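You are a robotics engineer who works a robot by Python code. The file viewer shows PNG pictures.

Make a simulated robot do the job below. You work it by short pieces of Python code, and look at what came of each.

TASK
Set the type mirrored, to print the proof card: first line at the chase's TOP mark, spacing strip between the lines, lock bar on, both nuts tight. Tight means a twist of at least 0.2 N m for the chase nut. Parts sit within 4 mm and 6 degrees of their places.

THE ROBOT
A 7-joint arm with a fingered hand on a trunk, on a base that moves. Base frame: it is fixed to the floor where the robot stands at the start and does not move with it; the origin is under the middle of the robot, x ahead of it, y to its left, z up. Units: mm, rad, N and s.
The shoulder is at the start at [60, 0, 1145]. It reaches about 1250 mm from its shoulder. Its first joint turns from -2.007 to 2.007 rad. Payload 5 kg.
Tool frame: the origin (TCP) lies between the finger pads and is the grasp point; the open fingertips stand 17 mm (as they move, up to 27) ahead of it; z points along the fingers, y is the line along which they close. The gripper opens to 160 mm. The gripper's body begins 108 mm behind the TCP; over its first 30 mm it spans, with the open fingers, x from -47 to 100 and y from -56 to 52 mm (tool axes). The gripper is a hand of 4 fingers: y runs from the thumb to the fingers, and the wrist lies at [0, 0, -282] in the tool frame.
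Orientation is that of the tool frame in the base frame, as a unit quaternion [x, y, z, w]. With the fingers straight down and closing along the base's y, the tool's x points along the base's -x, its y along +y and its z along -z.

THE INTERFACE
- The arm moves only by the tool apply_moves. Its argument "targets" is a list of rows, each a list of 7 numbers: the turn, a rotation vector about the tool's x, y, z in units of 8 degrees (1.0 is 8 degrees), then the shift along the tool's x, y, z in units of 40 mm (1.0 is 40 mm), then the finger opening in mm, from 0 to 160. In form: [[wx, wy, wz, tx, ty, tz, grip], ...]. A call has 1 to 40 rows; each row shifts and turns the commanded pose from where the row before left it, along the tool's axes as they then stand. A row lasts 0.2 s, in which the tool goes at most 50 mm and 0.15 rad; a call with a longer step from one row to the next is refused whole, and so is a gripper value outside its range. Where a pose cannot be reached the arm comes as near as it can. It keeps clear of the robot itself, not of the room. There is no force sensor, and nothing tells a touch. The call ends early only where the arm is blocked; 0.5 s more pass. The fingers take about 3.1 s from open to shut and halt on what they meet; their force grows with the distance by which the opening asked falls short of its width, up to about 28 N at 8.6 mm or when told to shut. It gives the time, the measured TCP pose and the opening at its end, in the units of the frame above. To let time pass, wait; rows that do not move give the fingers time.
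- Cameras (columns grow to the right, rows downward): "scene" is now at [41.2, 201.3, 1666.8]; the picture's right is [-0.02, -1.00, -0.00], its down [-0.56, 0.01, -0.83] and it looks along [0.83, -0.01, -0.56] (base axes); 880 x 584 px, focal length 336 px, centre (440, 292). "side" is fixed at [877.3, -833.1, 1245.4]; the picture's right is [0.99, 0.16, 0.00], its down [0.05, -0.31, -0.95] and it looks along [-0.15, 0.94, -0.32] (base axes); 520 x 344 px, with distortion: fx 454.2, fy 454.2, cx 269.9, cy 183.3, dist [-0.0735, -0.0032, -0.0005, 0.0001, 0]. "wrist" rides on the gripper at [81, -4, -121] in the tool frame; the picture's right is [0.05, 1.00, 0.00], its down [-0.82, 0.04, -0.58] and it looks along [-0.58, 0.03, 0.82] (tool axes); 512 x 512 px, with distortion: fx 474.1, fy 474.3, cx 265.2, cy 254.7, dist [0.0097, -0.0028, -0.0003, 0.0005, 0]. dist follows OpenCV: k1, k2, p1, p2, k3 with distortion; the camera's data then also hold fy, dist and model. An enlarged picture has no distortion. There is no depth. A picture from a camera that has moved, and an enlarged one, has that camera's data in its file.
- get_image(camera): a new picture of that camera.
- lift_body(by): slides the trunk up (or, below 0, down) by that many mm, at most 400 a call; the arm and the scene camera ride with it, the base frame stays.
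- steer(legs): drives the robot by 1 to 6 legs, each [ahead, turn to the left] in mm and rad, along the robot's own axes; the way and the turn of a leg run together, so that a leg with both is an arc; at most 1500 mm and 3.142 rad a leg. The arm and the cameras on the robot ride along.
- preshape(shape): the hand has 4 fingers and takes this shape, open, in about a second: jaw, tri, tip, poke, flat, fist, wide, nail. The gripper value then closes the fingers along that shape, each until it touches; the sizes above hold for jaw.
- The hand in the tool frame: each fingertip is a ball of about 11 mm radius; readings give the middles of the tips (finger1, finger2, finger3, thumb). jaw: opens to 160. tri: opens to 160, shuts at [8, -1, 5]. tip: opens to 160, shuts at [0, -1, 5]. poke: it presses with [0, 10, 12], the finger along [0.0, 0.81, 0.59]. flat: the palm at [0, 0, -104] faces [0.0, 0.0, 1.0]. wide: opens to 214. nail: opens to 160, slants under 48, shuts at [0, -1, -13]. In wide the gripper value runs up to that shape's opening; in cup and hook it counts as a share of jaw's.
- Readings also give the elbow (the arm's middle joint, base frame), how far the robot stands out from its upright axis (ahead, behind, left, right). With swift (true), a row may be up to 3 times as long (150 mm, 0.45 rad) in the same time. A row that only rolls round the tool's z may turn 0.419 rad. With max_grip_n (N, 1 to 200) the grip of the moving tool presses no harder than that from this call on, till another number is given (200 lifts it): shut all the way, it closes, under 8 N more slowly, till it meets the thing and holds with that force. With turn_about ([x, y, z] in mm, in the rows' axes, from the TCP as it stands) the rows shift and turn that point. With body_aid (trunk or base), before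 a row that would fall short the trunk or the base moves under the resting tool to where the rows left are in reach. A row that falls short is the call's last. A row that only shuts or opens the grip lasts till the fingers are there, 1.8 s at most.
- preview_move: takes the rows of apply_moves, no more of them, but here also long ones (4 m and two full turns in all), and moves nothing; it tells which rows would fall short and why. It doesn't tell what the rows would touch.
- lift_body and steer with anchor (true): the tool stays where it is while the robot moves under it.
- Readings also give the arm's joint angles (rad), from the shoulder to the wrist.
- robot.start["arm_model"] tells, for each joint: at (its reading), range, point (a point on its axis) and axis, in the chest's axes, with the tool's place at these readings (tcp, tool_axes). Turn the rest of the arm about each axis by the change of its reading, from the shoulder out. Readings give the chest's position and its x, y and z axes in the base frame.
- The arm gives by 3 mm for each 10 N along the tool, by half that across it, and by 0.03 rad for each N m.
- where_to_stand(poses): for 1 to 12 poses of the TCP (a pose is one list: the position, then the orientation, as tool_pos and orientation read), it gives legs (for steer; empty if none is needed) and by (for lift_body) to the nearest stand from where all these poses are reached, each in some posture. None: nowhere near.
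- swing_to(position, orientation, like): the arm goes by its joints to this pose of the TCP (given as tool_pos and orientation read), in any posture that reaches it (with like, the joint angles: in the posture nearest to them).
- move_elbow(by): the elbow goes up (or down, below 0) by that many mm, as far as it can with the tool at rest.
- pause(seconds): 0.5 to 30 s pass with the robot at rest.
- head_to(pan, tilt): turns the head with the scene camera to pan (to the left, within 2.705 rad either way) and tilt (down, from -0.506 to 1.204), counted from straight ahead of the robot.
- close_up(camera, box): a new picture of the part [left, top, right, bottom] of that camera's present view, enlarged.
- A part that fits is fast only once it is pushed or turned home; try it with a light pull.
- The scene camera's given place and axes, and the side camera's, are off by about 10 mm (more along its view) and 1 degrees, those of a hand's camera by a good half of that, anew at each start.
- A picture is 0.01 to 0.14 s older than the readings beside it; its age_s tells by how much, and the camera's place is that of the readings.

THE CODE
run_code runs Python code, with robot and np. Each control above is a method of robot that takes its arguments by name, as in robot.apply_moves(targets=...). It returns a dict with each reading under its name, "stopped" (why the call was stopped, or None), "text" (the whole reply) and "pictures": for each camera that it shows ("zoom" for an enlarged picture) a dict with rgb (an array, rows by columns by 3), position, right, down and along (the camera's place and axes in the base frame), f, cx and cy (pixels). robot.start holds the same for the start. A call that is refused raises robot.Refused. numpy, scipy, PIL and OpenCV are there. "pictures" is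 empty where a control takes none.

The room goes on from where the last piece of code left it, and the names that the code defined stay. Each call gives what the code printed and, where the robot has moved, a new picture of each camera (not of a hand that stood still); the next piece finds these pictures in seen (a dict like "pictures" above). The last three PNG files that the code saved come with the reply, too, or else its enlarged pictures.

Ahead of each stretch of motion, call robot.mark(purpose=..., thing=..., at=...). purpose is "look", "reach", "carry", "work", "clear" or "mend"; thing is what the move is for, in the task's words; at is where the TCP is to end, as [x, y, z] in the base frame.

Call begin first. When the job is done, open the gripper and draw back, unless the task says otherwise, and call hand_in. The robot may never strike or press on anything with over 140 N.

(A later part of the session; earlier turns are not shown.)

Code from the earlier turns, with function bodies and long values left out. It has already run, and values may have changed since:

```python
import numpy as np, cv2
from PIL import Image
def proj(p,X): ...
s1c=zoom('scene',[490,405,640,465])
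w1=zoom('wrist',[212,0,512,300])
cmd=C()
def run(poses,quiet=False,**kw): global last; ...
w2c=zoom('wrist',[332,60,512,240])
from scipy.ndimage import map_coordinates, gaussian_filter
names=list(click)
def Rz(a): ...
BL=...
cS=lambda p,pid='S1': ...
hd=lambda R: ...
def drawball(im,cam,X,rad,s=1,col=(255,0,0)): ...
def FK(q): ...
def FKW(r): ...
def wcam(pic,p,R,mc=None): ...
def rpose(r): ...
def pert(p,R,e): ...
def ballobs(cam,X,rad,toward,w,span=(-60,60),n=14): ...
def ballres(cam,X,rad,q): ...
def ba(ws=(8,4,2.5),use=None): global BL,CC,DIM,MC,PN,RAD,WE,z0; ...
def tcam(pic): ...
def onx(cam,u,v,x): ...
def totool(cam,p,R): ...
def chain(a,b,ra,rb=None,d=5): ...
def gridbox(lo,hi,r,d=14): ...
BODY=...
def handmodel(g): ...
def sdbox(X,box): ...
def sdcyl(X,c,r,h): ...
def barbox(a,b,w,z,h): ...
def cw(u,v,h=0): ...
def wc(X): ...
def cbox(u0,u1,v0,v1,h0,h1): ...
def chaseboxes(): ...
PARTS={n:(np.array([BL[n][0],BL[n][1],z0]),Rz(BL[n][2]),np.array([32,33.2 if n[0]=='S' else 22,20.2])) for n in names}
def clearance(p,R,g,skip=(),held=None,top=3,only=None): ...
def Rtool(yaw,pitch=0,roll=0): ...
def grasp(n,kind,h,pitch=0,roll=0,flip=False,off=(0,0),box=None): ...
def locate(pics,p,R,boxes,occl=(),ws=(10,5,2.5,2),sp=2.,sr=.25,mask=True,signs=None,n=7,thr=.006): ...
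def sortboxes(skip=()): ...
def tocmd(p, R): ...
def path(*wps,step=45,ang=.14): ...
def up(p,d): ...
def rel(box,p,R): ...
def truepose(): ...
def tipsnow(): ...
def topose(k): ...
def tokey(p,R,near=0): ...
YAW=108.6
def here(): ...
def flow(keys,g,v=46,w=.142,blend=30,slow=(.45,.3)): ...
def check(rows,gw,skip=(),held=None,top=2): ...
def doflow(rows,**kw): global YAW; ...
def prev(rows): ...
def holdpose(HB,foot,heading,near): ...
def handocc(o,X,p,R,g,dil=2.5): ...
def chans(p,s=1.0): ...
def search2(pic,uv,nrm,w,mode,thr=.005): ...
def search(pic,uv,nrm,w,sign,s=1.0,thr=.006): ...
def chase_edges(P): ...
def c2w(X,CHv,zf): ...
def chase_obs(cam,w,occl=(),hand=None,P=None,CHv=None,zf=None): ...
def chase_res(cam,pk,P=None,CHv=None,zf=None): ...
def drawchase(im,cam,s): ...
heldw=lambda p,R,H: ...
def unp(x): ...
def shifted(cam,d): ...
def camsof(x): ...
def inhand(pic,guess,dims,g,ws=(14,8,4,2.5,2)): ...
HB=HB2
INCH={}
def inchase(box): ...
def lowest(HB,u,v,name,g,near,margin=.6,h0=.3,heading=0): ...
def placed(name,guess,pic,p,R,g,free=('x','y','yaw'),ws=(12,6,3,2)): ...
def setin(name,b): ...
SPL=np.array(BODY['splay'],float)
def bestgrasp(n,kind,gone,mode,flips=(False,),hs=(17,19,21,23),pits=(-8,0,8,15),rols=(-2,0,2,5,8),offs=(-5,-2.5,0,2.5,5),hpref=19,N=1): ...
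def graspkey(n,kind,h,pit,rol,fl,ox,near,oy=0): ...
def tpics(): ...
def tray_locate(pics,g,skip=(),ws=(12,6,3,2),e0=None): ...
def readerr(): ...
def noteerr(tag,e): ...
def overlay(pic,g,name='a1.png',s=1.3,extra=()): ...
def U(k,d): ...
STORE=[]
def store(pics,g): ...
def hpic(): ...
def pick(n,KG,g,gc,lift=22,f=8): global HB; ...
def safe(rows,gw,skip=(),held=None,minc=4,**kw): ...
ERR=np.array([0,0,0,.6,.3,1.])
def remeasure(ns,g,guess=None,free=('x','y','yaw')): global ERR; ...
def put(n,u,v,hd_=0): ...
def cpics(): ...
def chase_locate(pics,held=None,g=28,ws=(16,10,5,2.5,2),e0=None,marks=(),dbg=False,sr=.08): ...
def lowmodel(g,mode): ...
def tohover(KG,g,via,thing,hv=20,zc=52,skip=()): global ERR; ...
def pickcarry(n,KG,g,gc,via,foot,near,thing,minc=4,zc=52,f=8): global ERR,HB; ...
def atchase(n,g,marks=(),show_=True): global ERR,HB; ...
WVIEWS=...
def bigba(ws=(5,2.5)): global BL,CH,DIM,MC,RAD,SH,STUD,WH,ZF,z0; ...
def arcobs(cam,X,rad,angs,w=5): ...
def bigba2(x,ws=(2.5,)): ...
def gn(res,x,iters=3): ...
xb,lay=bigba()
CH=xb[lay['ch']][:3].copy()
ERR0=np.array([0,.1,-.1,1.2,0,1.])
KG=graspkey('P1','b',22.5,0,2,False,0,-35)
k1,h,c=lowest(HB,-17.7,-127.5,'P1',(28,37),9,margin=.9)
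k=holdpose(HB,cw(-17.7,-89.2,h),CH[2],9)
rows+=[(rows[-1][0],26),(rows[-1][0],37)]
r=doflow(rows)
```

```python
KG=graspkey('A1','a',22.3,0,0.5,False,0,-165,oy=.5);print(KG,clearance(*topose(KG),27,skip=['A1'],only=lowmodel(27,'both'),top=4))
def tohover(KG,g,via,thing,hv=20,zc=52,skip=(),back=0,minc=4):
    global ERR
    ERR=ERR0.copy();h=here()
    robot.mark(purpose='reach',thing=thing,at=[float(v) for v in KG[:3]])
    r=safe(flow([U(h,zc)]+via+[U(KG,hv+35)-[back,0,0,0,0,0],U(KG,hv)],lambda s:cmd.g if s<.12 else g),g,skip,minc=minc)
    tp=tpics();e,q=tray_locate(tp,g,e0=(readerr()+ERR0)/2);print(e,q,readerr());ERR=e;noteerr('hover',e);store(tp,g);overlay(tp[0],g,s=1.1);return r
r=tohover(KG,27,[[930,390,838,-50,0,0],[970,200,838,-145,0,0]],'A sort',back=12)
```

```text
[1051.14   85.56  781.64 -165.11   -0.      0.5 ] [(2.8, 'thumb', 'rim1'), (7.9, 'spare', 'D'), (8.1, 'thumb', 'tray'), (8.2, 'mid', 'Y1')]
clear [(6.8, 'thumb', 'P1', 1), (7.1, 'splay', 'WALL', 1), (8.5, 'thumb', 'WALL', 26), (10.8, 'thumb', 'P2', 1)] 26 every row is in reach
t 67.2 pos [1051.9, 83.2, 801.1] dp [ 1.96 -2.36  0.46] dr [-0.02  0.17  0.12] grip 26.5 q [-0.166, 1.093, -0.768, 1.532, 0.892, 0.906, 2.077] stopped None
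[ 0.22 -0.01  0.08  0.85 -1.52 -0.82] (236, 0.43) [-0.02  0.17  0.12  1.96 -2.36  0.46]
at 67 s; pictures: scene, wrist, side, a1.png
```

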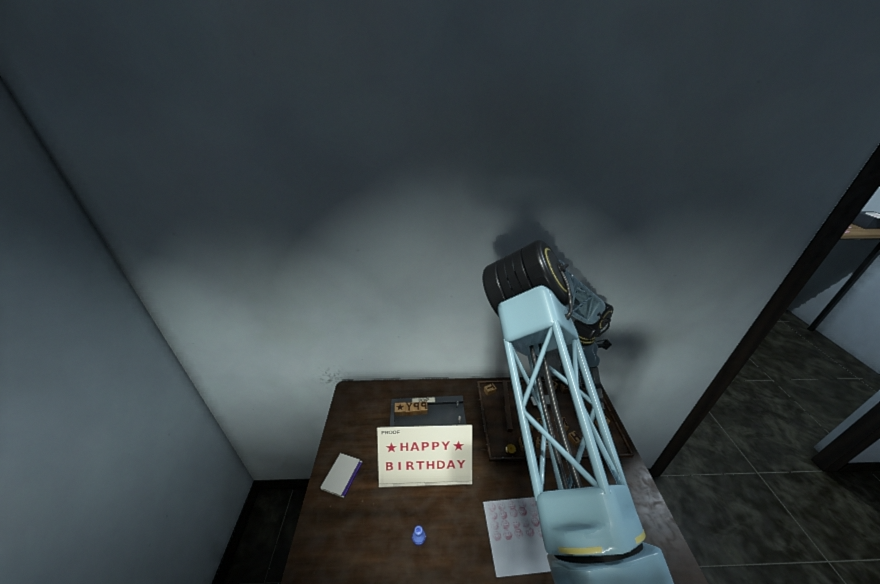

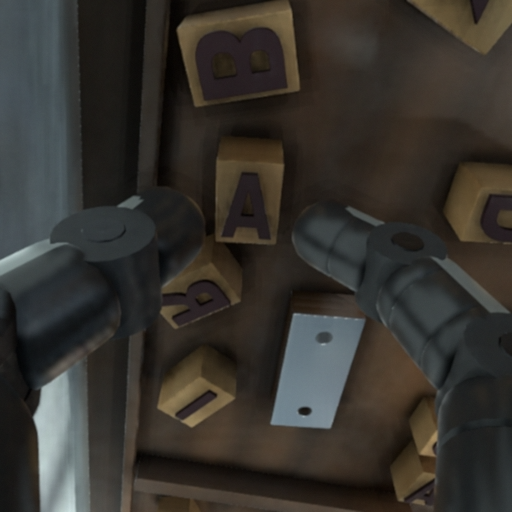

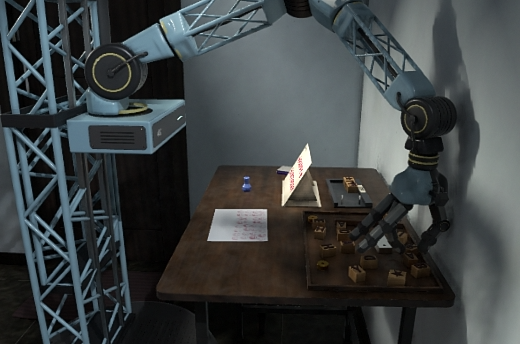

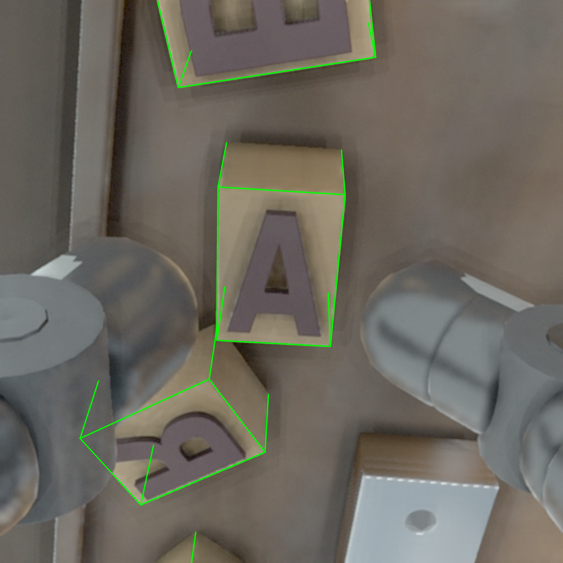

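```python
def pickcarry(n,KG,g,gc,via,foot,near,thing,minc=4,zc=52,f=8,back=0):
    global HB,ERR
    d=sortboxes()[n][2] if n in names else PARTS[n][2];HB=(*rel(PARTS[n],*topose(KG)),d)
    rows=flow([KG],g,v=12,slow=(.7,.5));rows+=[(rows[-1][0],g),(rows[-1][0],gc)]
    r=doflow(rows,max_grip_n=f);print(r['fingertips'])
    if r['stopped'] or r['grip_width']<gc+.8: raise RuntimeError('no hold')
    HB,x,q=inhand(hpic(),HB,d,r['grip_width']);print('in hand',x,q)
    if np.abs(x[:3]).max()>6 or np.abs(x[3:]).max()>4: raise RuntimeError('held askew')
    return carry(n,gc,via,foot,near,thing,minc,zc,back)
def carry(n,gc,via,foot,near,thing,minc=4,zc=52,back=0):
    global ERR
    kp=holdpose(HB,cw(*foot),CH[2],near);ERR=ERR0.copy();h=here()
    robot.mark(purpose='carry',thing=thing,at=[float(v) for v in kp[:3]-[0,0,foot[2]]])
    BODY.pop('splay')   # the spare fingers are in while something is pinched
    try: r=safe(flow([U(h,zc)-[back,0,0,0,0,0]]+via+[U(kp,36),kp],gc),last['grip_width'],[n],HB,minc=minc)
    finally: BODY['splay']=SPL
    return r
r=pickcarry('A1',KG,27,16,[[975,200,838,-145,0,0],[945,380,838,-90,0,0]],(-18,-145.5,17),-81,'A sort',back=8)
atchase('A1',r['grip_width']);
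```

```text
t 69.1 pos [1051.0, 85.5, 783.5] dp [ 0.71 -1.59  1.05] dr [ 0.28 -0.02 -0.27] grip 20.0 q [-0.169, 1.122, -0.768, 1.529, 0.925, 0.894, 2.07] stopped None
[[30.3, 111.1, -3.4], [-0.2, 17.7, 5.7], [-29.9, 111.7, -4.1], [0.2, -22.2, 4.0]]
in hand [-0.91 -0.23 -0.07  1.16 -0.15 -0.1 ] (79, 0.42)
clear [(5.5, 'held', 'cTOP', 16), (9.1, 'held', 'R', 1), (11.7, 'spare', 'D', 1), (12.1, 'thumb', 'WALL', 1)] 16 every row is in reach
t 72.8 pos [935.6, 486.4, 798.1] dp [ 2.52  0.23 -0.64] dr [ 0.06 -0.16  0.01] grip 19.0 q [-0.606, 0.869, -0.449, 1.805, 0.632, 0.604, 1.285] stopped None
err [ 0.06 -0.09 -0.02  2.34 -0.19 -0.42] (61, 0.28) read [ 0.06 -0.16  0.01  2.52  0.23 -0.64]
hand [ 0.57 -0.29  0.09  0.27  0.08  0.11] (71, 0.52) held at [ -16.65 -145.73   15.48   -0.01   -0.09    0.6 ]
at 73 s; pictures: scene, wrist, side, a1.png
```

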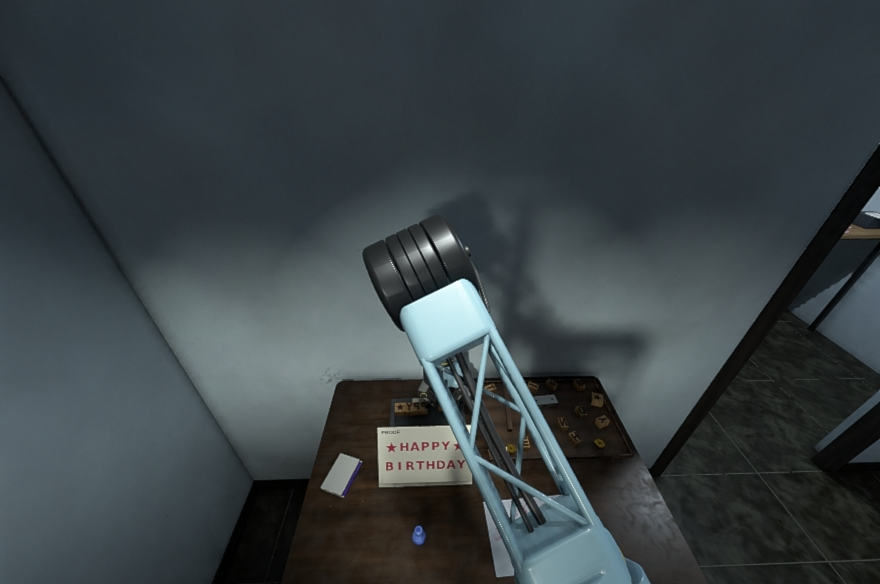

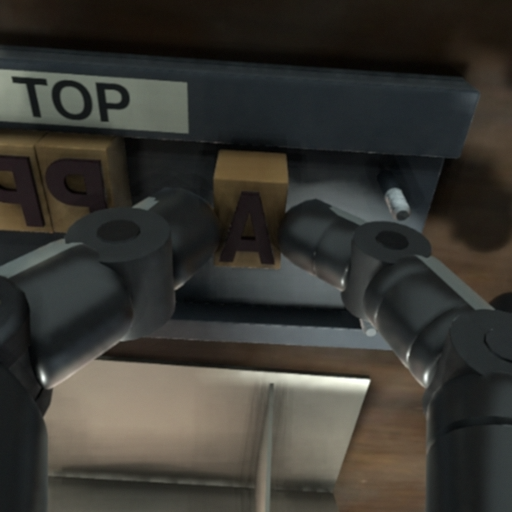

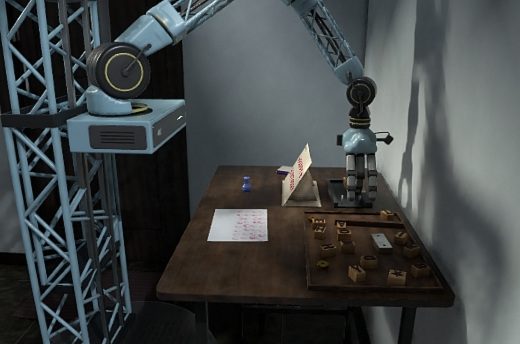

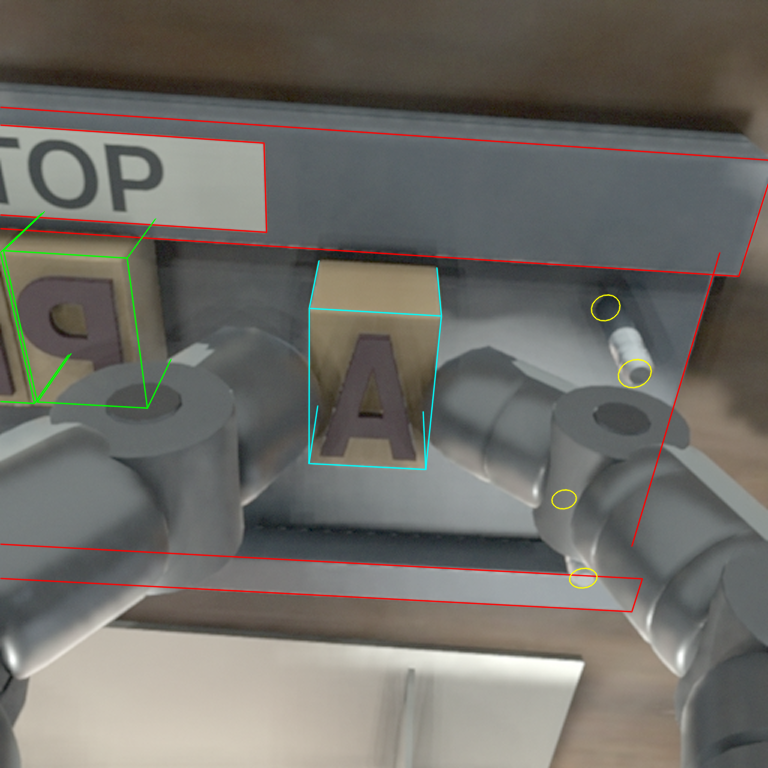

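```python
for v in (-141,-142,-143,-144,-145):
    k=holdpose(HB,cw(-17.8,v,.5),CH[2],-81);print(v,clearance(*topose(k),25.5,skip=['A1'],top=3))
```

```text
-141 [(2.3, 'thumb', 'P1'), (3.6, 'finger', 'stud1'), (8.7, 'thumb', 'cFLOOR')]
-142 [(3.0, 'finger', 'stud1'), (3.2, 'thumb', 'P1'), (8.7, 'thumb', 'cFLOOR')]
-143 [(2.4, 'finger', 'stud1'), (4.1, 'thumb', 'P1'), (8.7, 'thumb', 'cFLOOR')]
-144 [(1.9, 'finger', 'stud1'), (5.0, 'thumb', 'P1'), (8.7, 'thumb', 'cFLOOR')]
-145 [(1.3, 'finger', 'stud1'), (6.0, 'thumb', 'P1'), (8.7, 'thumb', 'cFLOOR')]
at 73 s; pictures: none, as the robot has not moved
```

```python
k=holdpose(HB,cw(-18,-141.8,.5),CH[2],-81)
rows=flow([U(k,8),k],16,v=9,blend=4,slow=(.7,.5));rows+=[(rows[-1][0],16),(rows[-1][0],26)]
r=doflow(rows);put('A1',-18,-141.8)
remeasure(['A1'],26)
for n,kind in (('H2','b'),('H1','b')):
  for mode in('both','mid'): print(n,bestgrasp(n,kind,list(INCH),mode,flips=(False,True),hpref=22.5,hs=(21,22.5),rols=(0,2,4))[0])
```

```text
t 75.1 pos [934.2, 491.3, 783.1] dp [ 3.18  1.19 -0.67] dr [ 0.06 -0.02 -0.12] grip 25.1 q [-0.611, 0.895, -0.442, 1.798, 0.637, 0.588, 1.295] stopped None
err [ 0.08  0.02 -0.11  2.83  1.16  0.21] (63, 0.22)
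A1 [ -18.24 -140.6     0.     -0.05    0.      0.  ] (128, 0.97)
H2 (1.25, False, 22.5, 0, 4, -5, [(2.1, 'finger', 'E'), (4.2, 'spare', 'strip'), (5.6, 'spare', 'nut2')])
H2 (1.25, False, 22.5, 0, 4, -5, [(2.1, 'finger', 'E'), (6.2, 'thumb', 'tray'), (9.5, 'thumb', 'table')])
H1 (-5.449999999999999, False, 22.5, 0, 4, 5, [(-4.6, 'finger', 'N'), (4.8, 'thumb', 'rim3'), (6.2, 'thumb', 'tray')])
H1 (-5.449999999999999, False, 22.5, 0, 4, 5, [(-4.6, 'finger', 'N'), (4.8, 'thumb', 'rim3'), (6.2, 'thumb', 'tray')])
at 75 s; pictures: scene, wrist, side, a1.png
```

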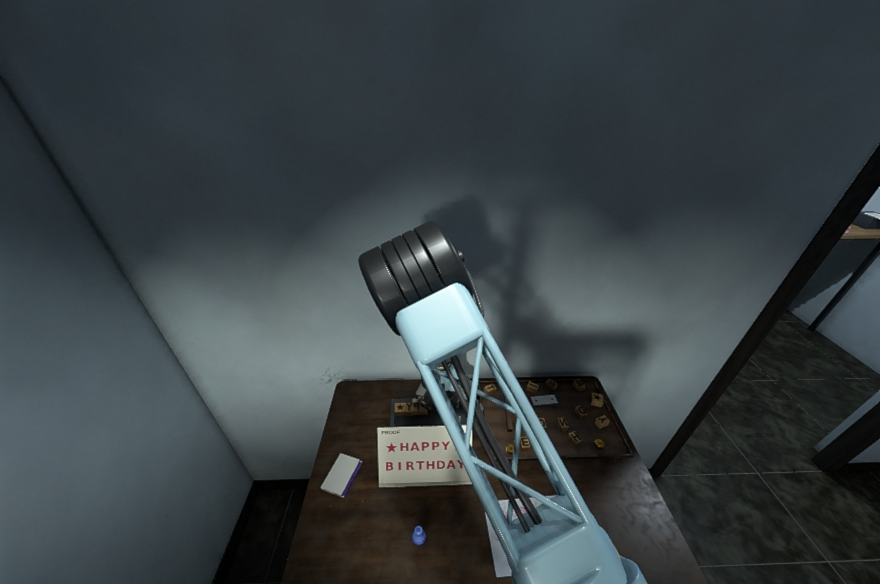

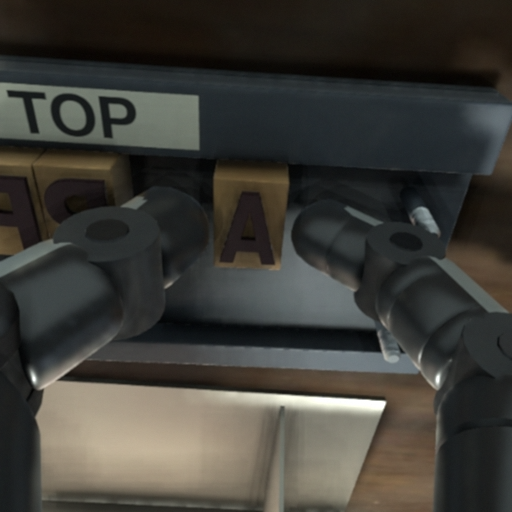

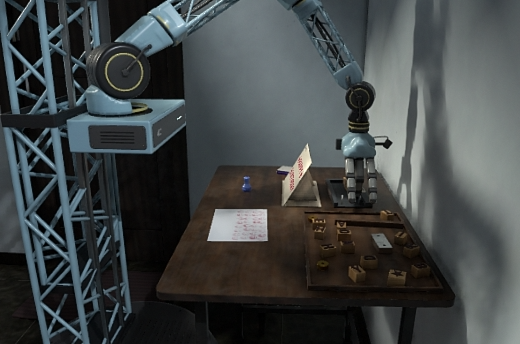

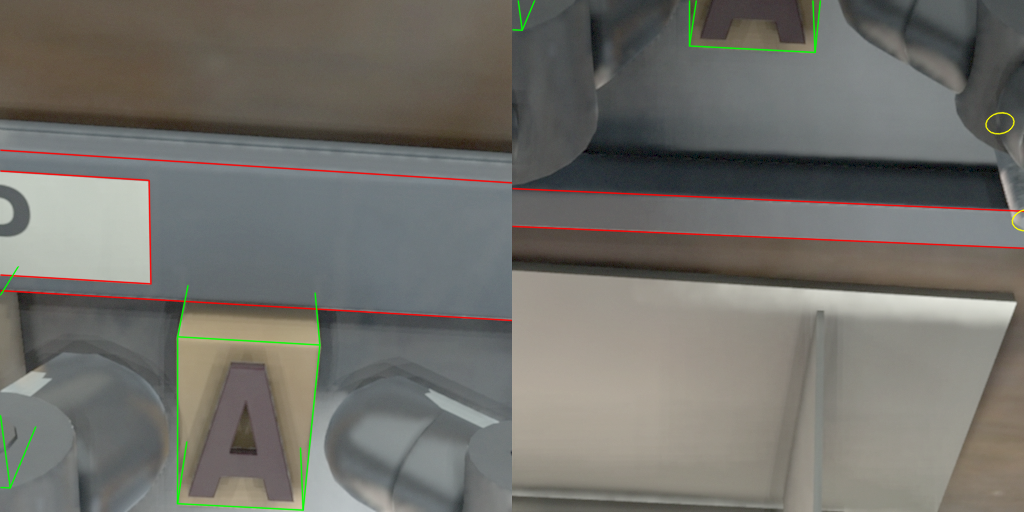

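```python
def rectify(cam,box,s=12,zt=22.0,m=19):
    g=np.arange(-m,m,1/s);A,B=np.meshgrid(-g,-g,indexing='ij')  # rows: along t (top up), cols: left to right
    X=box[0]+np.stack([A.ravel(),B.ravel(),np.full(A.size,zt)],1)@box[1].T;uv=proj(cam,X)-.5
    im=(255*(cam['rgb']/255.)**.6).astype(np.uint8)
    return cv2.remap(im,uv[:,0].reshape(A.shape).astype(np.float32),uv[:,1].reshape(A.shape).astype(np.float32),cv2.INTER_CUBIC)
we=xb[lay['we']].reshape(-1,6);vc=lambda i,pic:wcam(pic,*pert(WVIEWS[i]['p'],WVIEWS[i]['R'],we[i]))
ims=[]
for n,cam in (('H1',vc(1,w2c)),('H1',vc(0,w1)),('H2',vc(3,STORE[0][0][0])),('H2',cS(s1c))):
    im=rectify(cam,PARTS[n]);ims.append(im[::2,::2]);g=im[...,0].astype(float);c=im.shape[1]//2
    def ed(col):
        p=gaussian_filter(g[:,col-8:col+8].mean(1),2);d=np.gradient(p);return p,d
    p,d=ed(c);a=c-60+d[c-60:c].argmin();b=c+d[c:c+60].argmax()
    out=[]
    for col in (c-72,c+72):
        p,d=ed(col);t=c-180+d[c-180:c-100].argmin();u=c+100+d[c+100:c+180].argmax();out.append((round((a-t)/12,2),round((u-b)/12,2)))
    print(n,'gap above / below crossbar',out)
Image.fromarray(np.hstack(ims)).save('a1.png')
```

```text
H1 gap above / below crossbar [(np.float64(9.58), np.float64(10.58)), (np.float64(9.5), np.float64(10.58))]
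H1 gap above / below crossbar [(np.float64(9.5), np.float64(10.5)), (np.float64(9.42), np.float64(10.58))]
H2 gap above / below crossbar [(np.float64(10.67), np.float64(9.42)), (np.float64(10.58), np.float64(9.5))]
H2 gap above / below crossbar [(np.float64(10.58), np.float64(9.5)), (np.float64(10.5), np.float64(9.5))]
at 75 s; pictures: a1.png
```

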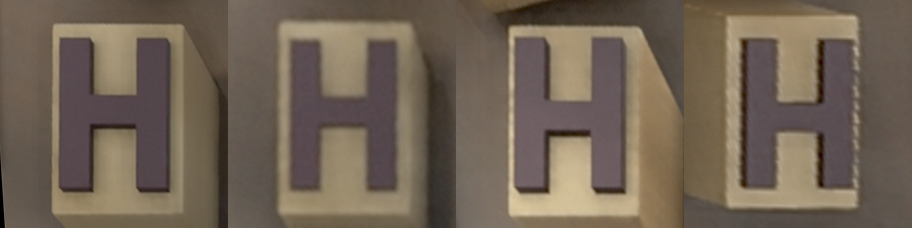

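```python
PARTS['H2']=(PARTS['H2'][0],Rz(hd(PARTS['H2'][1])-180),PARTS['H2'][2]);BL['H2'][2]-=180
for h,rol in ((22.5,0),(22,-2)):
  for ox in (0,2,4):
    for oy in (0,1,2,3,4):
        p,R=grasp('H2','b',h,0,rol,False,(ox,oy));H=lowmodel(37,'both');X=p+H['thumb'][:,:3]@R.T
        print(h,rol,ox,oy,'thumb-E %.1f thumb-H %.1f'%((sdbox(X,PARTS['E'])-H['thumb'][:,3]).min(),(sdbox(X,PARTS['H2'])-H['thumb'][:,3]).min()),clearance(p,R,37,skip=['H2','E','tray','table'],only=H,top=1)) if oy in(2,4) else 0
```

```text
22.5 0 0 2 thumb-E 0.2 thumb-H 0.9 [(-9.2, 'spare', 'H1')]
22.5 0 0 4 thumb-E 1.9 thumb-H -1.0 [(-9.2, 'spare', 'H1')]
22.5 0 2 2 thumb-E 0.6 thumb-H 0.9 [(-9.2, 'spare', 'H1')]
22.5 0 2 4 thumb-E 2.3 thumb-H -1.0 [(-9.2, 'spare', 'H1')]
22.5 0 4 2 thumb-E 1.0 thumb-H 0.9 [(-9.2, 'spare', 'H1')]
22.5 0 4 4 thumb-E 2.8 thumb-H -1.0 [(-9.2, 'spare', 'H1')]
22 -2 0 2 thumb-E 0.4 thumb-H 1.0 [(-13.0, 'spare', 'H1')]
22 -2 0 4 thumb-E 2.2 thumb-H -0.9 [(-13.0, 'spare', 'H1')]
22 -2 2 2 thumb-E 0.9 thumb-H 1.0 [(-13.0, 'spare', 'H1')]
22 -2 2 4 thumb-E 2.7 thumb-H -0.9 [(-13.0, 'spare', 'H1')]
22 -2 4 2 thumb-E 1.3 thumb-H 1.0 [(-13.0, 'spare', 'H1')]
22 -2 4 4 thumb-E 3.2 thumb-H -0.9 [(-13.0, 'spare', 'H1')]
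at 75 s; pictures: none, as the robot has not moved
```

```python
ERR0=np.array([0,.05,-.1,1.6,-.2,.4])
KG=graspkey('H2','b',23.3,-5,2.5,False,2,-98,oy=3)
print(KG,clearance(*topose(KG),37,skip=['H2','tray','table'],only=lowmodel(37,'mid'),top=3))
r=tohover(KG,37,[[905,340,838,-90,-2,1]],'H sort',hv=17)
```

```text
[848.02 190.02 782.61 -97.61  -5.     2.5 ] [(1.0, 'thumb', 'E'), (6.9, 'mid', 'H1'), (10.8, 'thumb', 'table')]
clear [(3.9, 'thumb', 'P1', 1), (6.4, 'finger', 'stud1', 1), (10.3, 'thumb', 'A1', 1), (10.4, 'thumb', 'H2', 11)] 11 every row is in reach
t 77.8 pos [847.3, 191.8, 800.6] dp [0.88 1.58 1.39] dr [-0.04  0.18  0.16] grip 36.7 q [-0.143, 0.698, -0.365, 2.21, 0.773, 0.257, 0.93] stopped None
[0.03 0.19 0.17 0.6  1.96 0.05] (65, 0.29) [-0.04  0.18  0.16  0.88  1.58  1.39]
at 78 s; pictures: scene, wrist, side, a1.png
```

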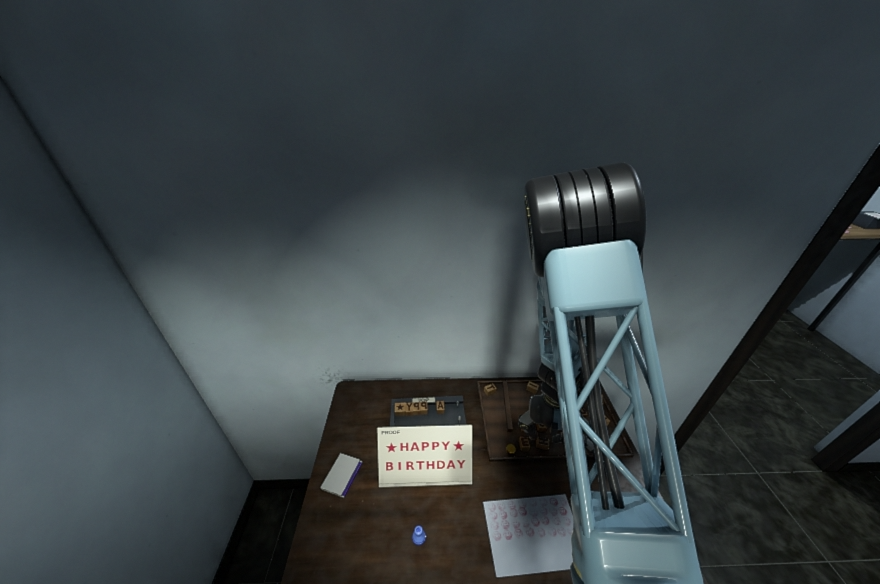

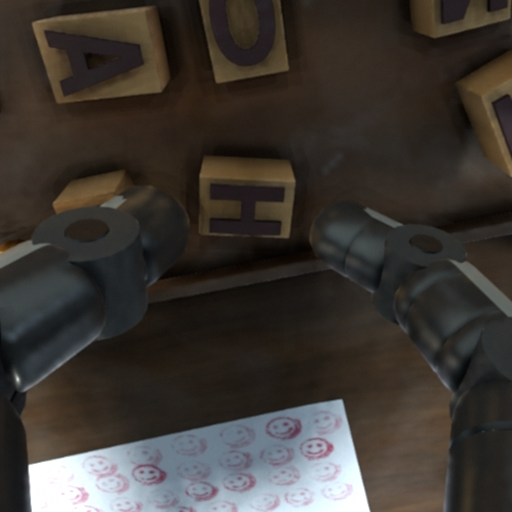

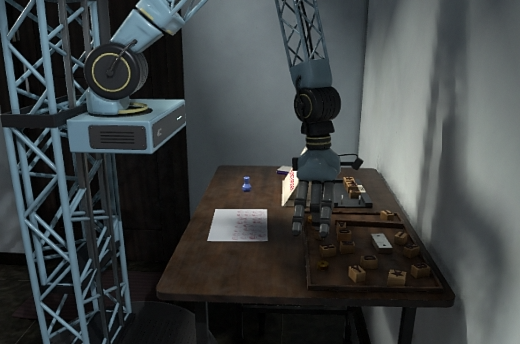

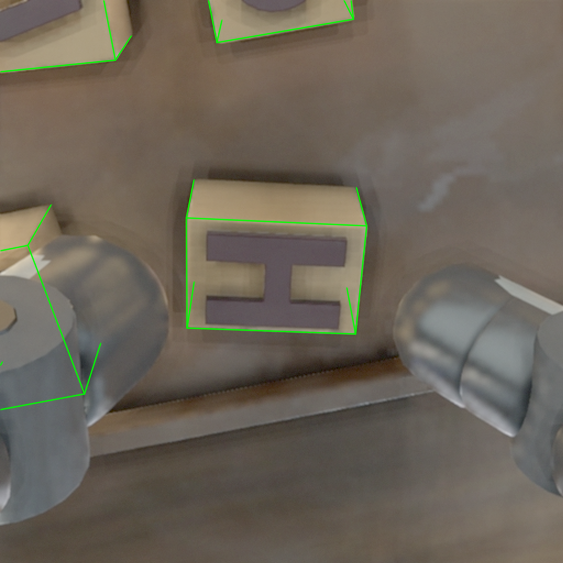

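```python
def pickcarry2(n,KG,g,gc,via,foot,near,thing,minc=4,zc=52,f=8,back=0):
    """down, close, and lift at once; then the carry with the measured hold"""
    global HB,ERR
    d=sortboxes()[n][2] if n in names else PARTS[n][2];c,R=rel(PARTS[n],*topose(KG));c[1]=(c+R@[0,0,d[2]])[1]*0-(R@[0,0,d[2]])[1];HB=(c,R,d)
    kp=holdpose(HB,cw(*foot),CH[2],near)
    rows=flow([KG],g,v=10,slow=(.7,.5));rows+=[(rows[-1][0],g),(rows[-1][0],gc),(rows[-1][0],gc)]
    # plan the carry from the grasp pose
    keep=(cmd.p.copy(),cmd.R.copy());cmd.p,cmd.R=tocmd(*topose(KG));BODY.pop('splay')
    try:
        rows2=flow([U(KG,zc)-[back,0,0,0,0,0]]+via+[U(kp,36),kp],gc);c_,nn=check(rows2,gc+3,[n],HB)
    finally: cmd.p,cmd.R=keep;BODY['splay']=SPL
    t=prev([rows[-1]]+rows2);c2=[x for x in c_ if 1<x[3]<nn-1 or x[2] in('WALL','card')];print('clear',c_[:4],nn,t)
    if t!='every row is in reach' or (c2 and c2[0][0]<minc): raise RuntimeError('not safe')
    r=doflow(rows,max_grip_n=f,quiet=True)
    if r['stopped'] or r['grip_width']<gc+.8: raise RuntimeError('no hold')
    e0=ERR.copy();robot.mark(purpose='carry',thing=thing,at=[float(v) for v in kp[:3]-[0,0,foot[2]]])
    global YAW
    P=[]
    for i,(q,gg) in enumerate(rows2):
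        ERR=e0+(ERR0-e0)*min(1,i/(len(rows2)*.6));P.append((*tocmd(*topose(q)),gg))
    r=run(P);YAW=rows2[-1][0][3];return r
r=pickcarry2('H2',KG,37,26,[[915,350,838,-50,-5,2]],(-18,-171,17),9,'H sort')
atchase('H2',r['grip_width']);
```

```text
clear [(5.5, 'held', 'cTOP', 17), (8.3, 'spare', 'H1', 1), (8.4, 'held', 'A1', 17), (9.2, 'thumb', 'E', 1)] 17 every row is in reach
t 84.1 pos [938.5, 464.6, 804.4] dp [1.25 1.   4.1 ] dr [-0.01  0.21 -0.39] grip 28.3 q [-0.204, 0.785, 0.0, 1.857, 0.188, 0.449, -0.003] stopped None
err [ 0.05  0.23 -0.43  0.99  1.69  2.35] (47, 0.35) read [-0.01  0.21 -0.39  1.25  1.    4.1 ]
hand [-0.55  1.03  1.55 -1.05 -0.63  0.07] (60, 0.14) held at [ -18.87 -169.65   18.76   -1.88    0.23    1.18]
at 84 s; pictures: scene, wrist, side, a1.png
```

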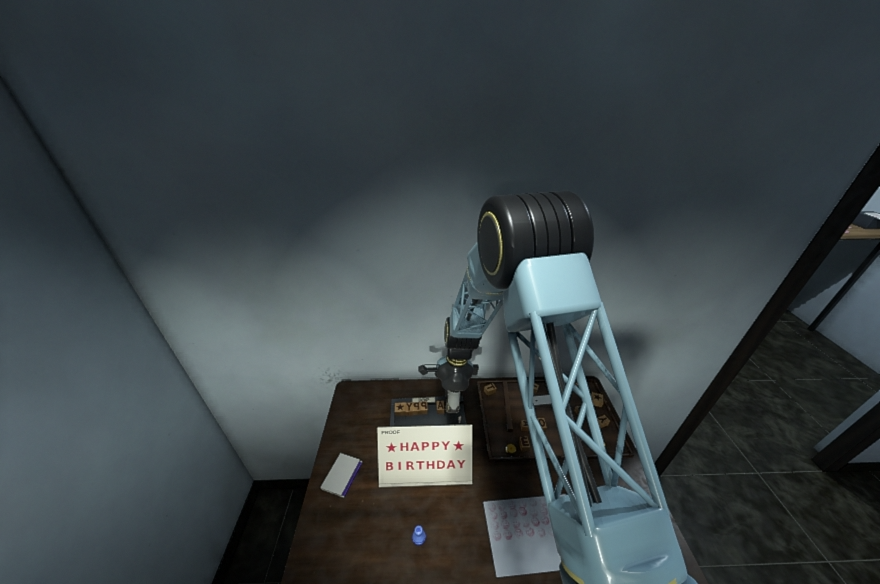

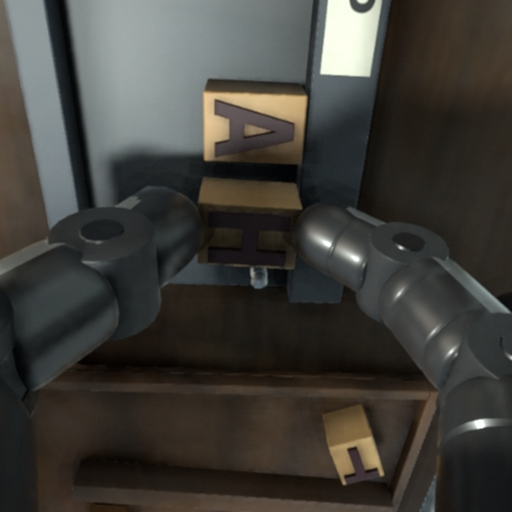

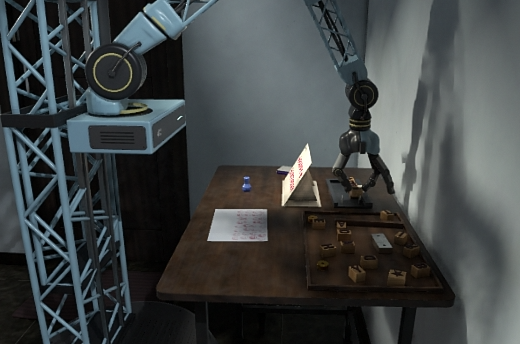

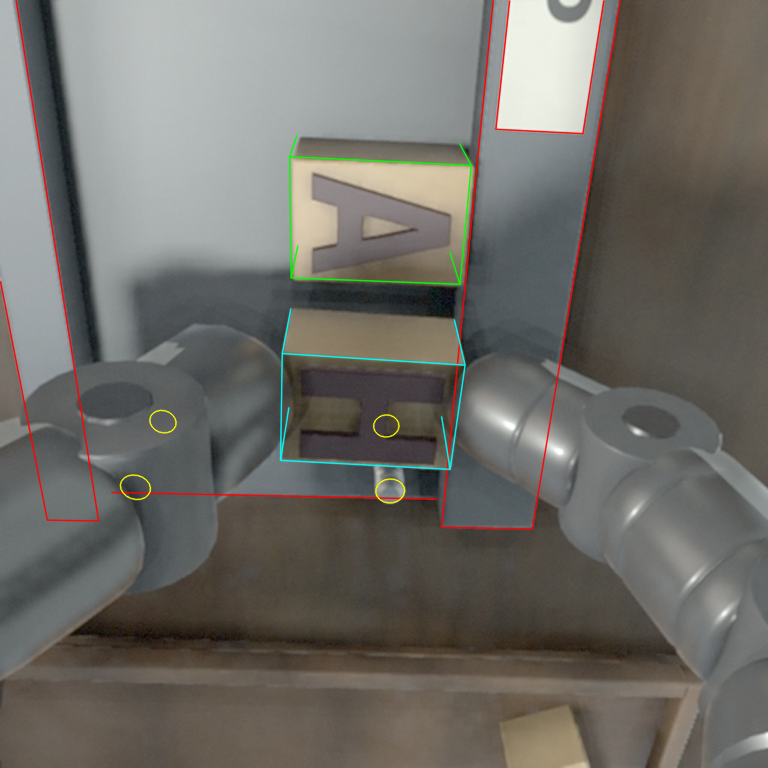

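```python
ERR[5]-=.8
k1,h,c=lowest(HB,-18,-166,'H2',(28,37),9,margin=.9);print(h,c)
k=holdpose(HB,cw(-17.7,-133.3,h),CH[2],9)
rows=flow([k1,k],26,v=9,blend=3,slow=(.7,.4));rows+=[(rows[-1][0],26),(rows[-1][0],37)]
r=doflow(rows);put('H2',-17.7,-133.5);put('A1',-18,-111.5)
remeasure(['H2','A1','P1'],37)
for mode in('both','mid'): print(bestgrasp('S1','b',list(INCH),mode,hpref=22.5,hs=(21,22.5,23.3),rols=(0,2,4),pits=(-8,-4,0))[0])
```

```text
2.1 (0.9, 'finger', 'cTOP')
t 86.9 pos [935.4, 500.0, 785.4] dp [ 2.89 -0.25  1.02] dr [ 0.13 -0.11 -0.18] grip 36.6 q [-0.279, 0.826, -0.017, 1.822, 0.171, 0.445, 0.037] stopped None
err [ 0.14 -0.08 -0.13  1.46  0.74  0.86] (61, 0.24)
H2 [ -17.73 -135.14    0.      0.48    0.      0.  ] (111, 0.67)
A1 [ -17.64 -112.45    0.      0.58    0.      0.  ] (73, 1.14)
P1 [-16.69 -89.47   0.     0.41   0.     0.  ] (48, 0.21)
(2.4, False, 22.5, 0, 4, 0, [(2.5, 'finger', 'rim0'), (6.2, 'thumb', 'tray'), (9.5, 'thumb', 'table')])
(2.4, False, 22.5, 0, 4, 0, [(2.5, 'finger', 'rim0'), (6.2, 'thumb', 'tray'), (9.5, 'thumb', 'table')])
at 87 s; pictures: scene, wrist, side, a1.png
```

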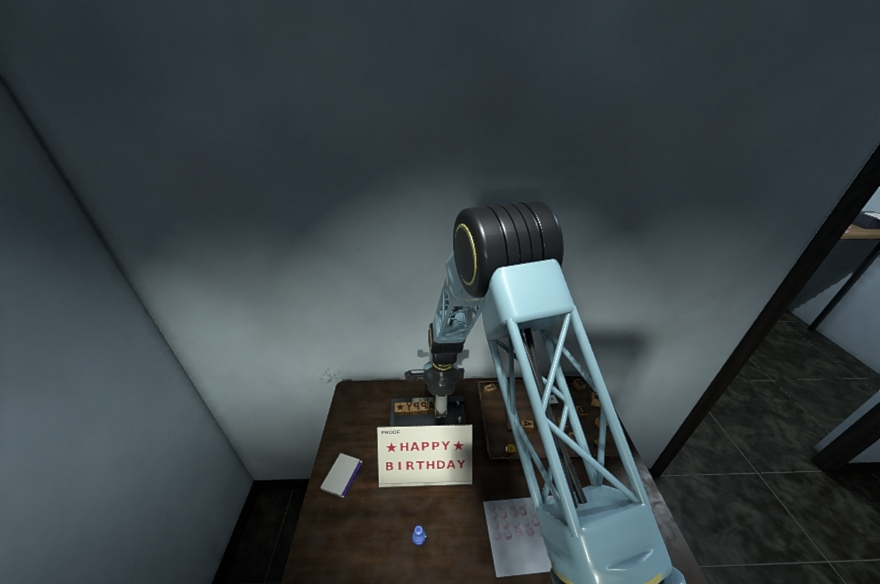

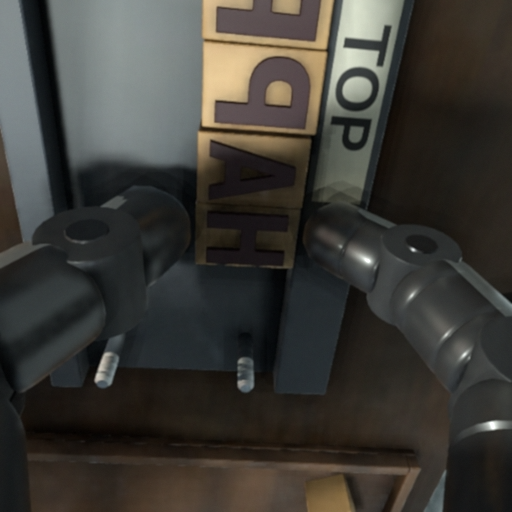

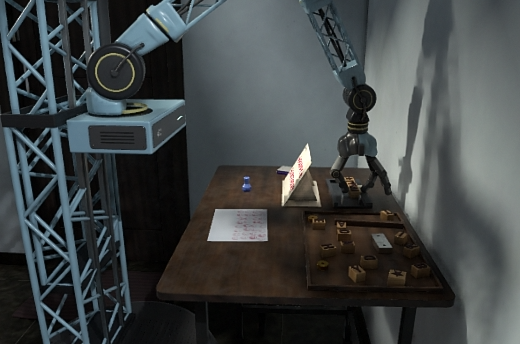

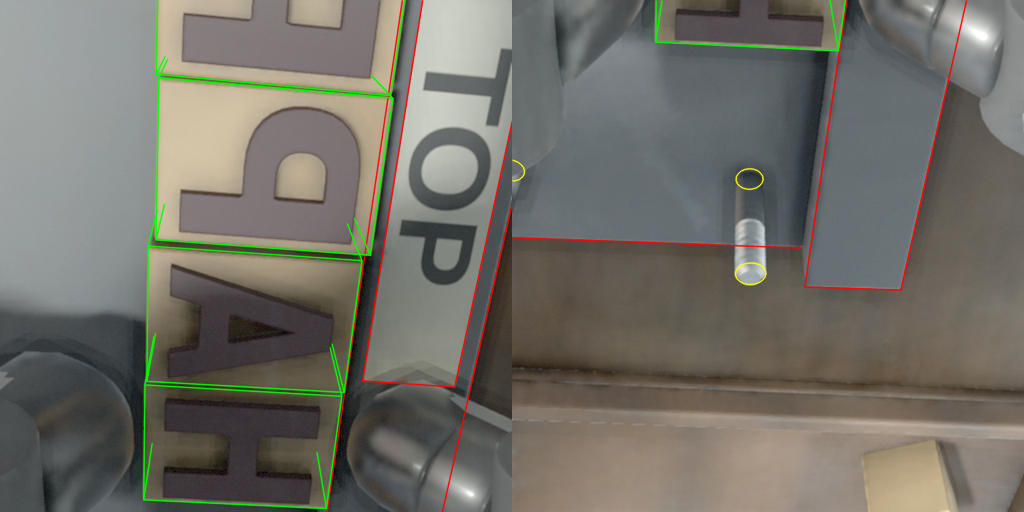

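```python
KG=graspkey('S1','b',22.7,0,3,False,0,-102)
print(KG,clearance(*topose(KG),38,skip=['S1','tray','table'],only=lowmodel(38,'mid'),top=3))
r=tohover(KG,38,[[945,380,838,-40,0,1],[980,130,838,-95,0,2]],'star sort',back=10)
```

```text
[1014.75   -0.96  782.03 -102.02   -0.      3.  ] [(2.3, 'finger', 'rim0'), (10.3, 'thumb', 'table'), (16.8, 'thumb', 'B')]
clear [(5.5, 'splay', 'WALL', 4), (7.4, 'thumb', 'H2', 1), (9.7, 'thumb', 'A1', 1), (9.9, 'finger', 'cTOP', 1)] 20 every row is in reach
t 91.4 pos [1014.1, -3.7, 801.2] dp [ 0.95 -2.94 -0.43] dr [ 0.1  -0.16  0.09] grip 37.8 q [0.054, 0.986, -0.555, 1.588, 0.62, 0.742, 1.023] stopped None
[-0.06  0.09  0.03  0.41 -1.4  -0.49] (212, 0.45) [ 0.1  -0.16  0.09  0.95 -2.94 -0.43]
at 91 s; pictures: scene, wrist, side, a1.png
```

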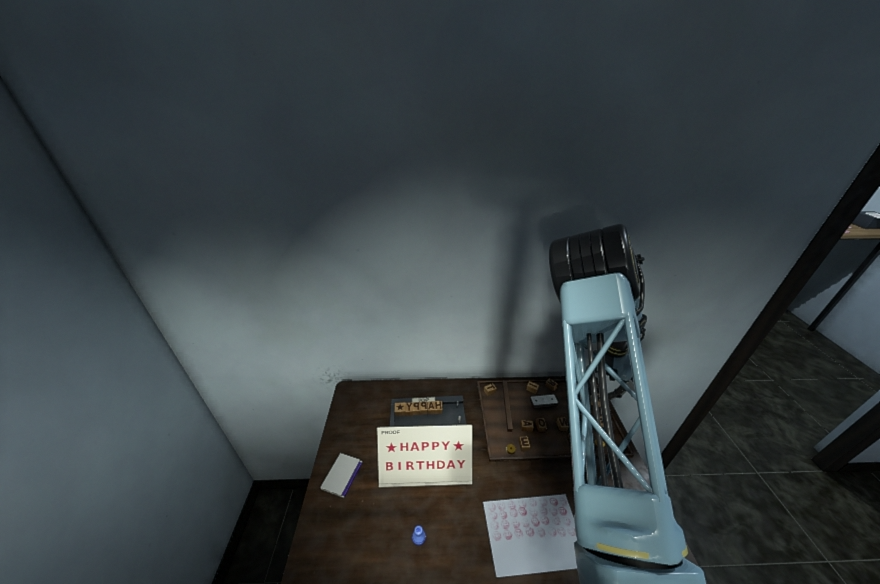

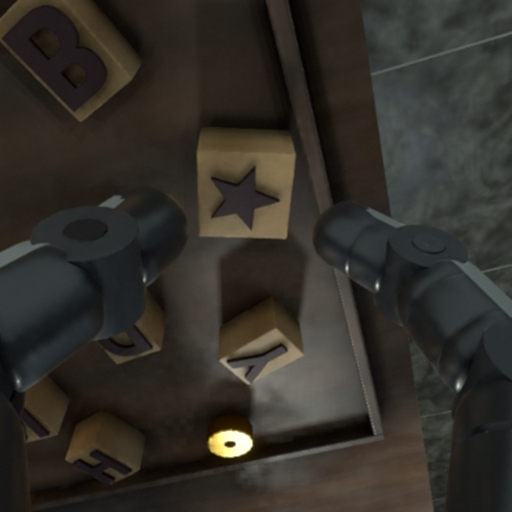

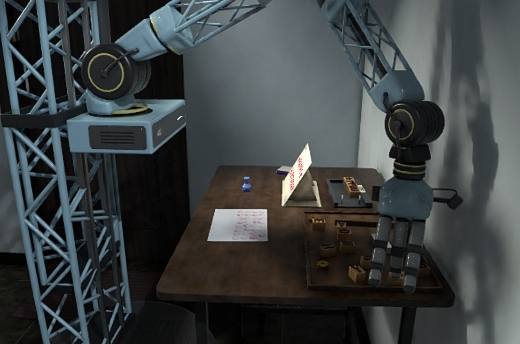

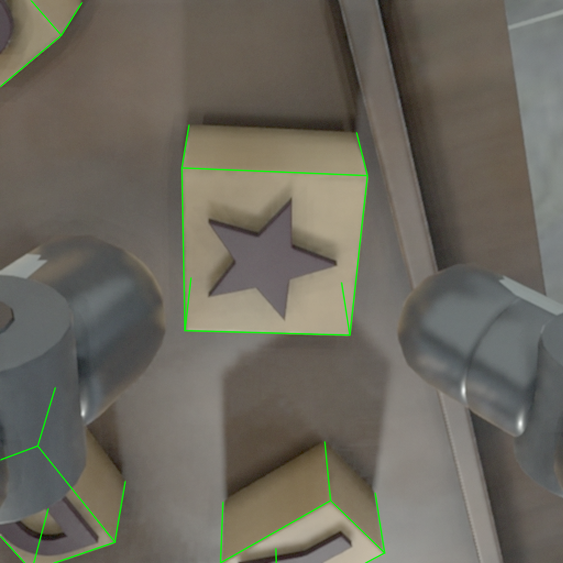

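```python
r=pickcarry2('S1',KG,38,26,[[975,130,838,-80,0,3],[945,380,838,-10,0,3]],(-18,-168.7,19),9,'star sort',back=8)
atchase('S1',r['grip_width']);
```

```text
clear [(2.8, 'held', 'rim0', 1), (5.8, 'held', 'H2', 18), (6.9, 'held', 'stud1', 18), (7.4, 'held', 'cTOP', 18)] 18 every row is in reach
t 97.6 pos [940.3, 463.3, 803.2] dp [ 3.21 -1.    1.36] dr [-0.16  0.03 -0.19] grip 28.7 q [-0.314, 0.787, -0.093, 1.854, 0.124, 0.456, 0.094] stopped None
err [-0.13  0.04 -0.19  1.08 -0.44  0.93] (34, 0.15) read [-0.16  0.03 -0.19  3.21 -1.    1.36]
hand [-0.11 -0.5   0.42  0.71  0.03 -0.28] (74, 0.23) held at [ -18.51 -168.38   19.8    -0.54    0.1    -0.6 ]
at 98 s; pictures: scene, wrist, side, a1.png
```

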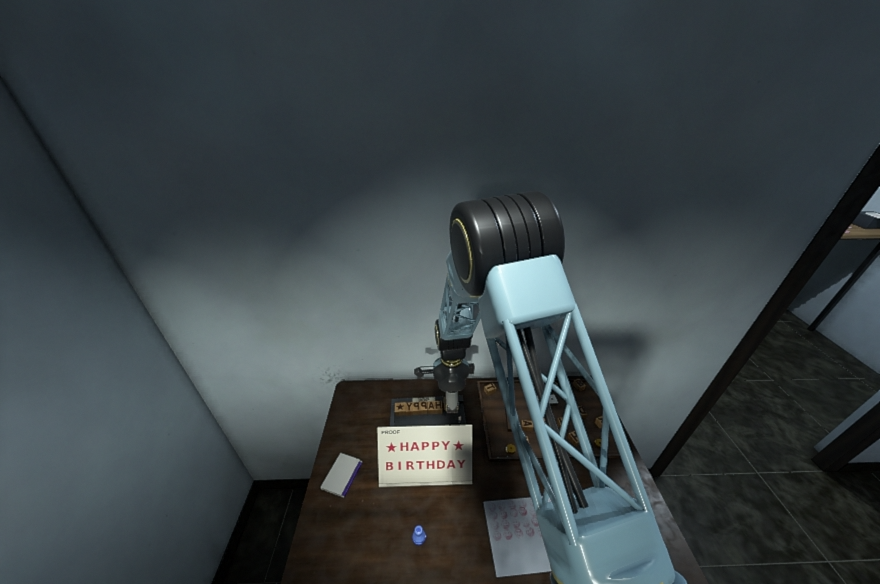

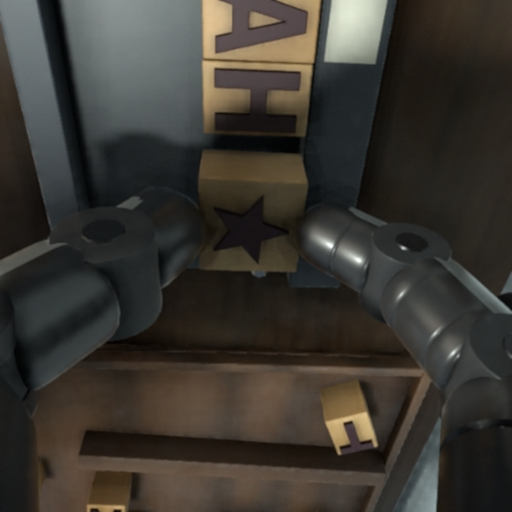

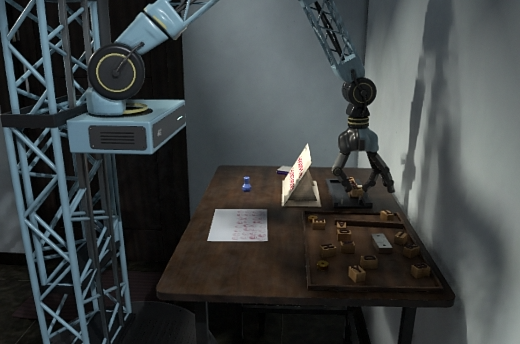

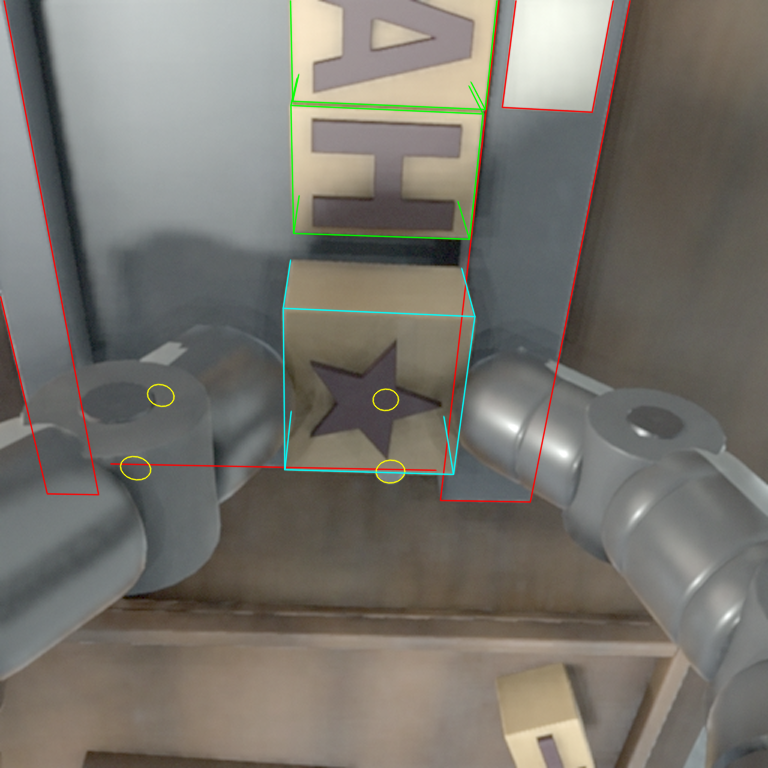

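```python
k1,h,c=lowest(HB,-18,-166.5,'S1',(28,37),9,margin=.9);print(h,c)
k=holdpose(HB,cw(-17.7,-159.0,h),CH[2],9)
rows=flow([k1,k],26,v=8,blend=3,slow=(.7,.35));rows+=[(rows[-1][0],26),(rows[-1][0],37)]
r=doflow(rows);put('S1',-17.7,-160.2);put('H2',-17.7,-132.6);put('A1',-17.7,-110.6);put('P1',-16.7,-88.5);put('P2',-17.2,-66.4);put('Y2',-18.5,-44.4);put('S2',-17.2,-16.8)
remeasure(['S1','H2','A1'],37)
print(PARTS['strip'][0],hd(PARTS['strip'][1]),PARTS['strip'][2])
```

```text
2.5 (1.0, 'finger', 'cTOP')
t 99.8 pos [938.0, 473.2, 785.2] dp [ 1.53 -0.21  0.67] dr [-0.09 -0.11 -0.55] grip 37.2 q [-0.314, 0.819, -0.079, 1.843, 0.129, 0.431, 0.091] stopped None
err [-0.14 -0.13 -0.38  0.94  0.58  0.59] (46, 0.4)
S1 [ -17.5  -160.64    0.     -0.27    0.      0.  ] (74, 0.88)
H2 [ -17.54 -130.92    0.     -1.03    0.      0.  ] (45, 1.44)
A1 [ -17.41 -110.39    0.      0.15    0.      0.  ] (25, 1.16)
[970.06 284.06 754.34] 1.5110793480638163 [178.97  13.68  14.91]
at 100 s; pictures: scene, wrist, side, a1.png
```

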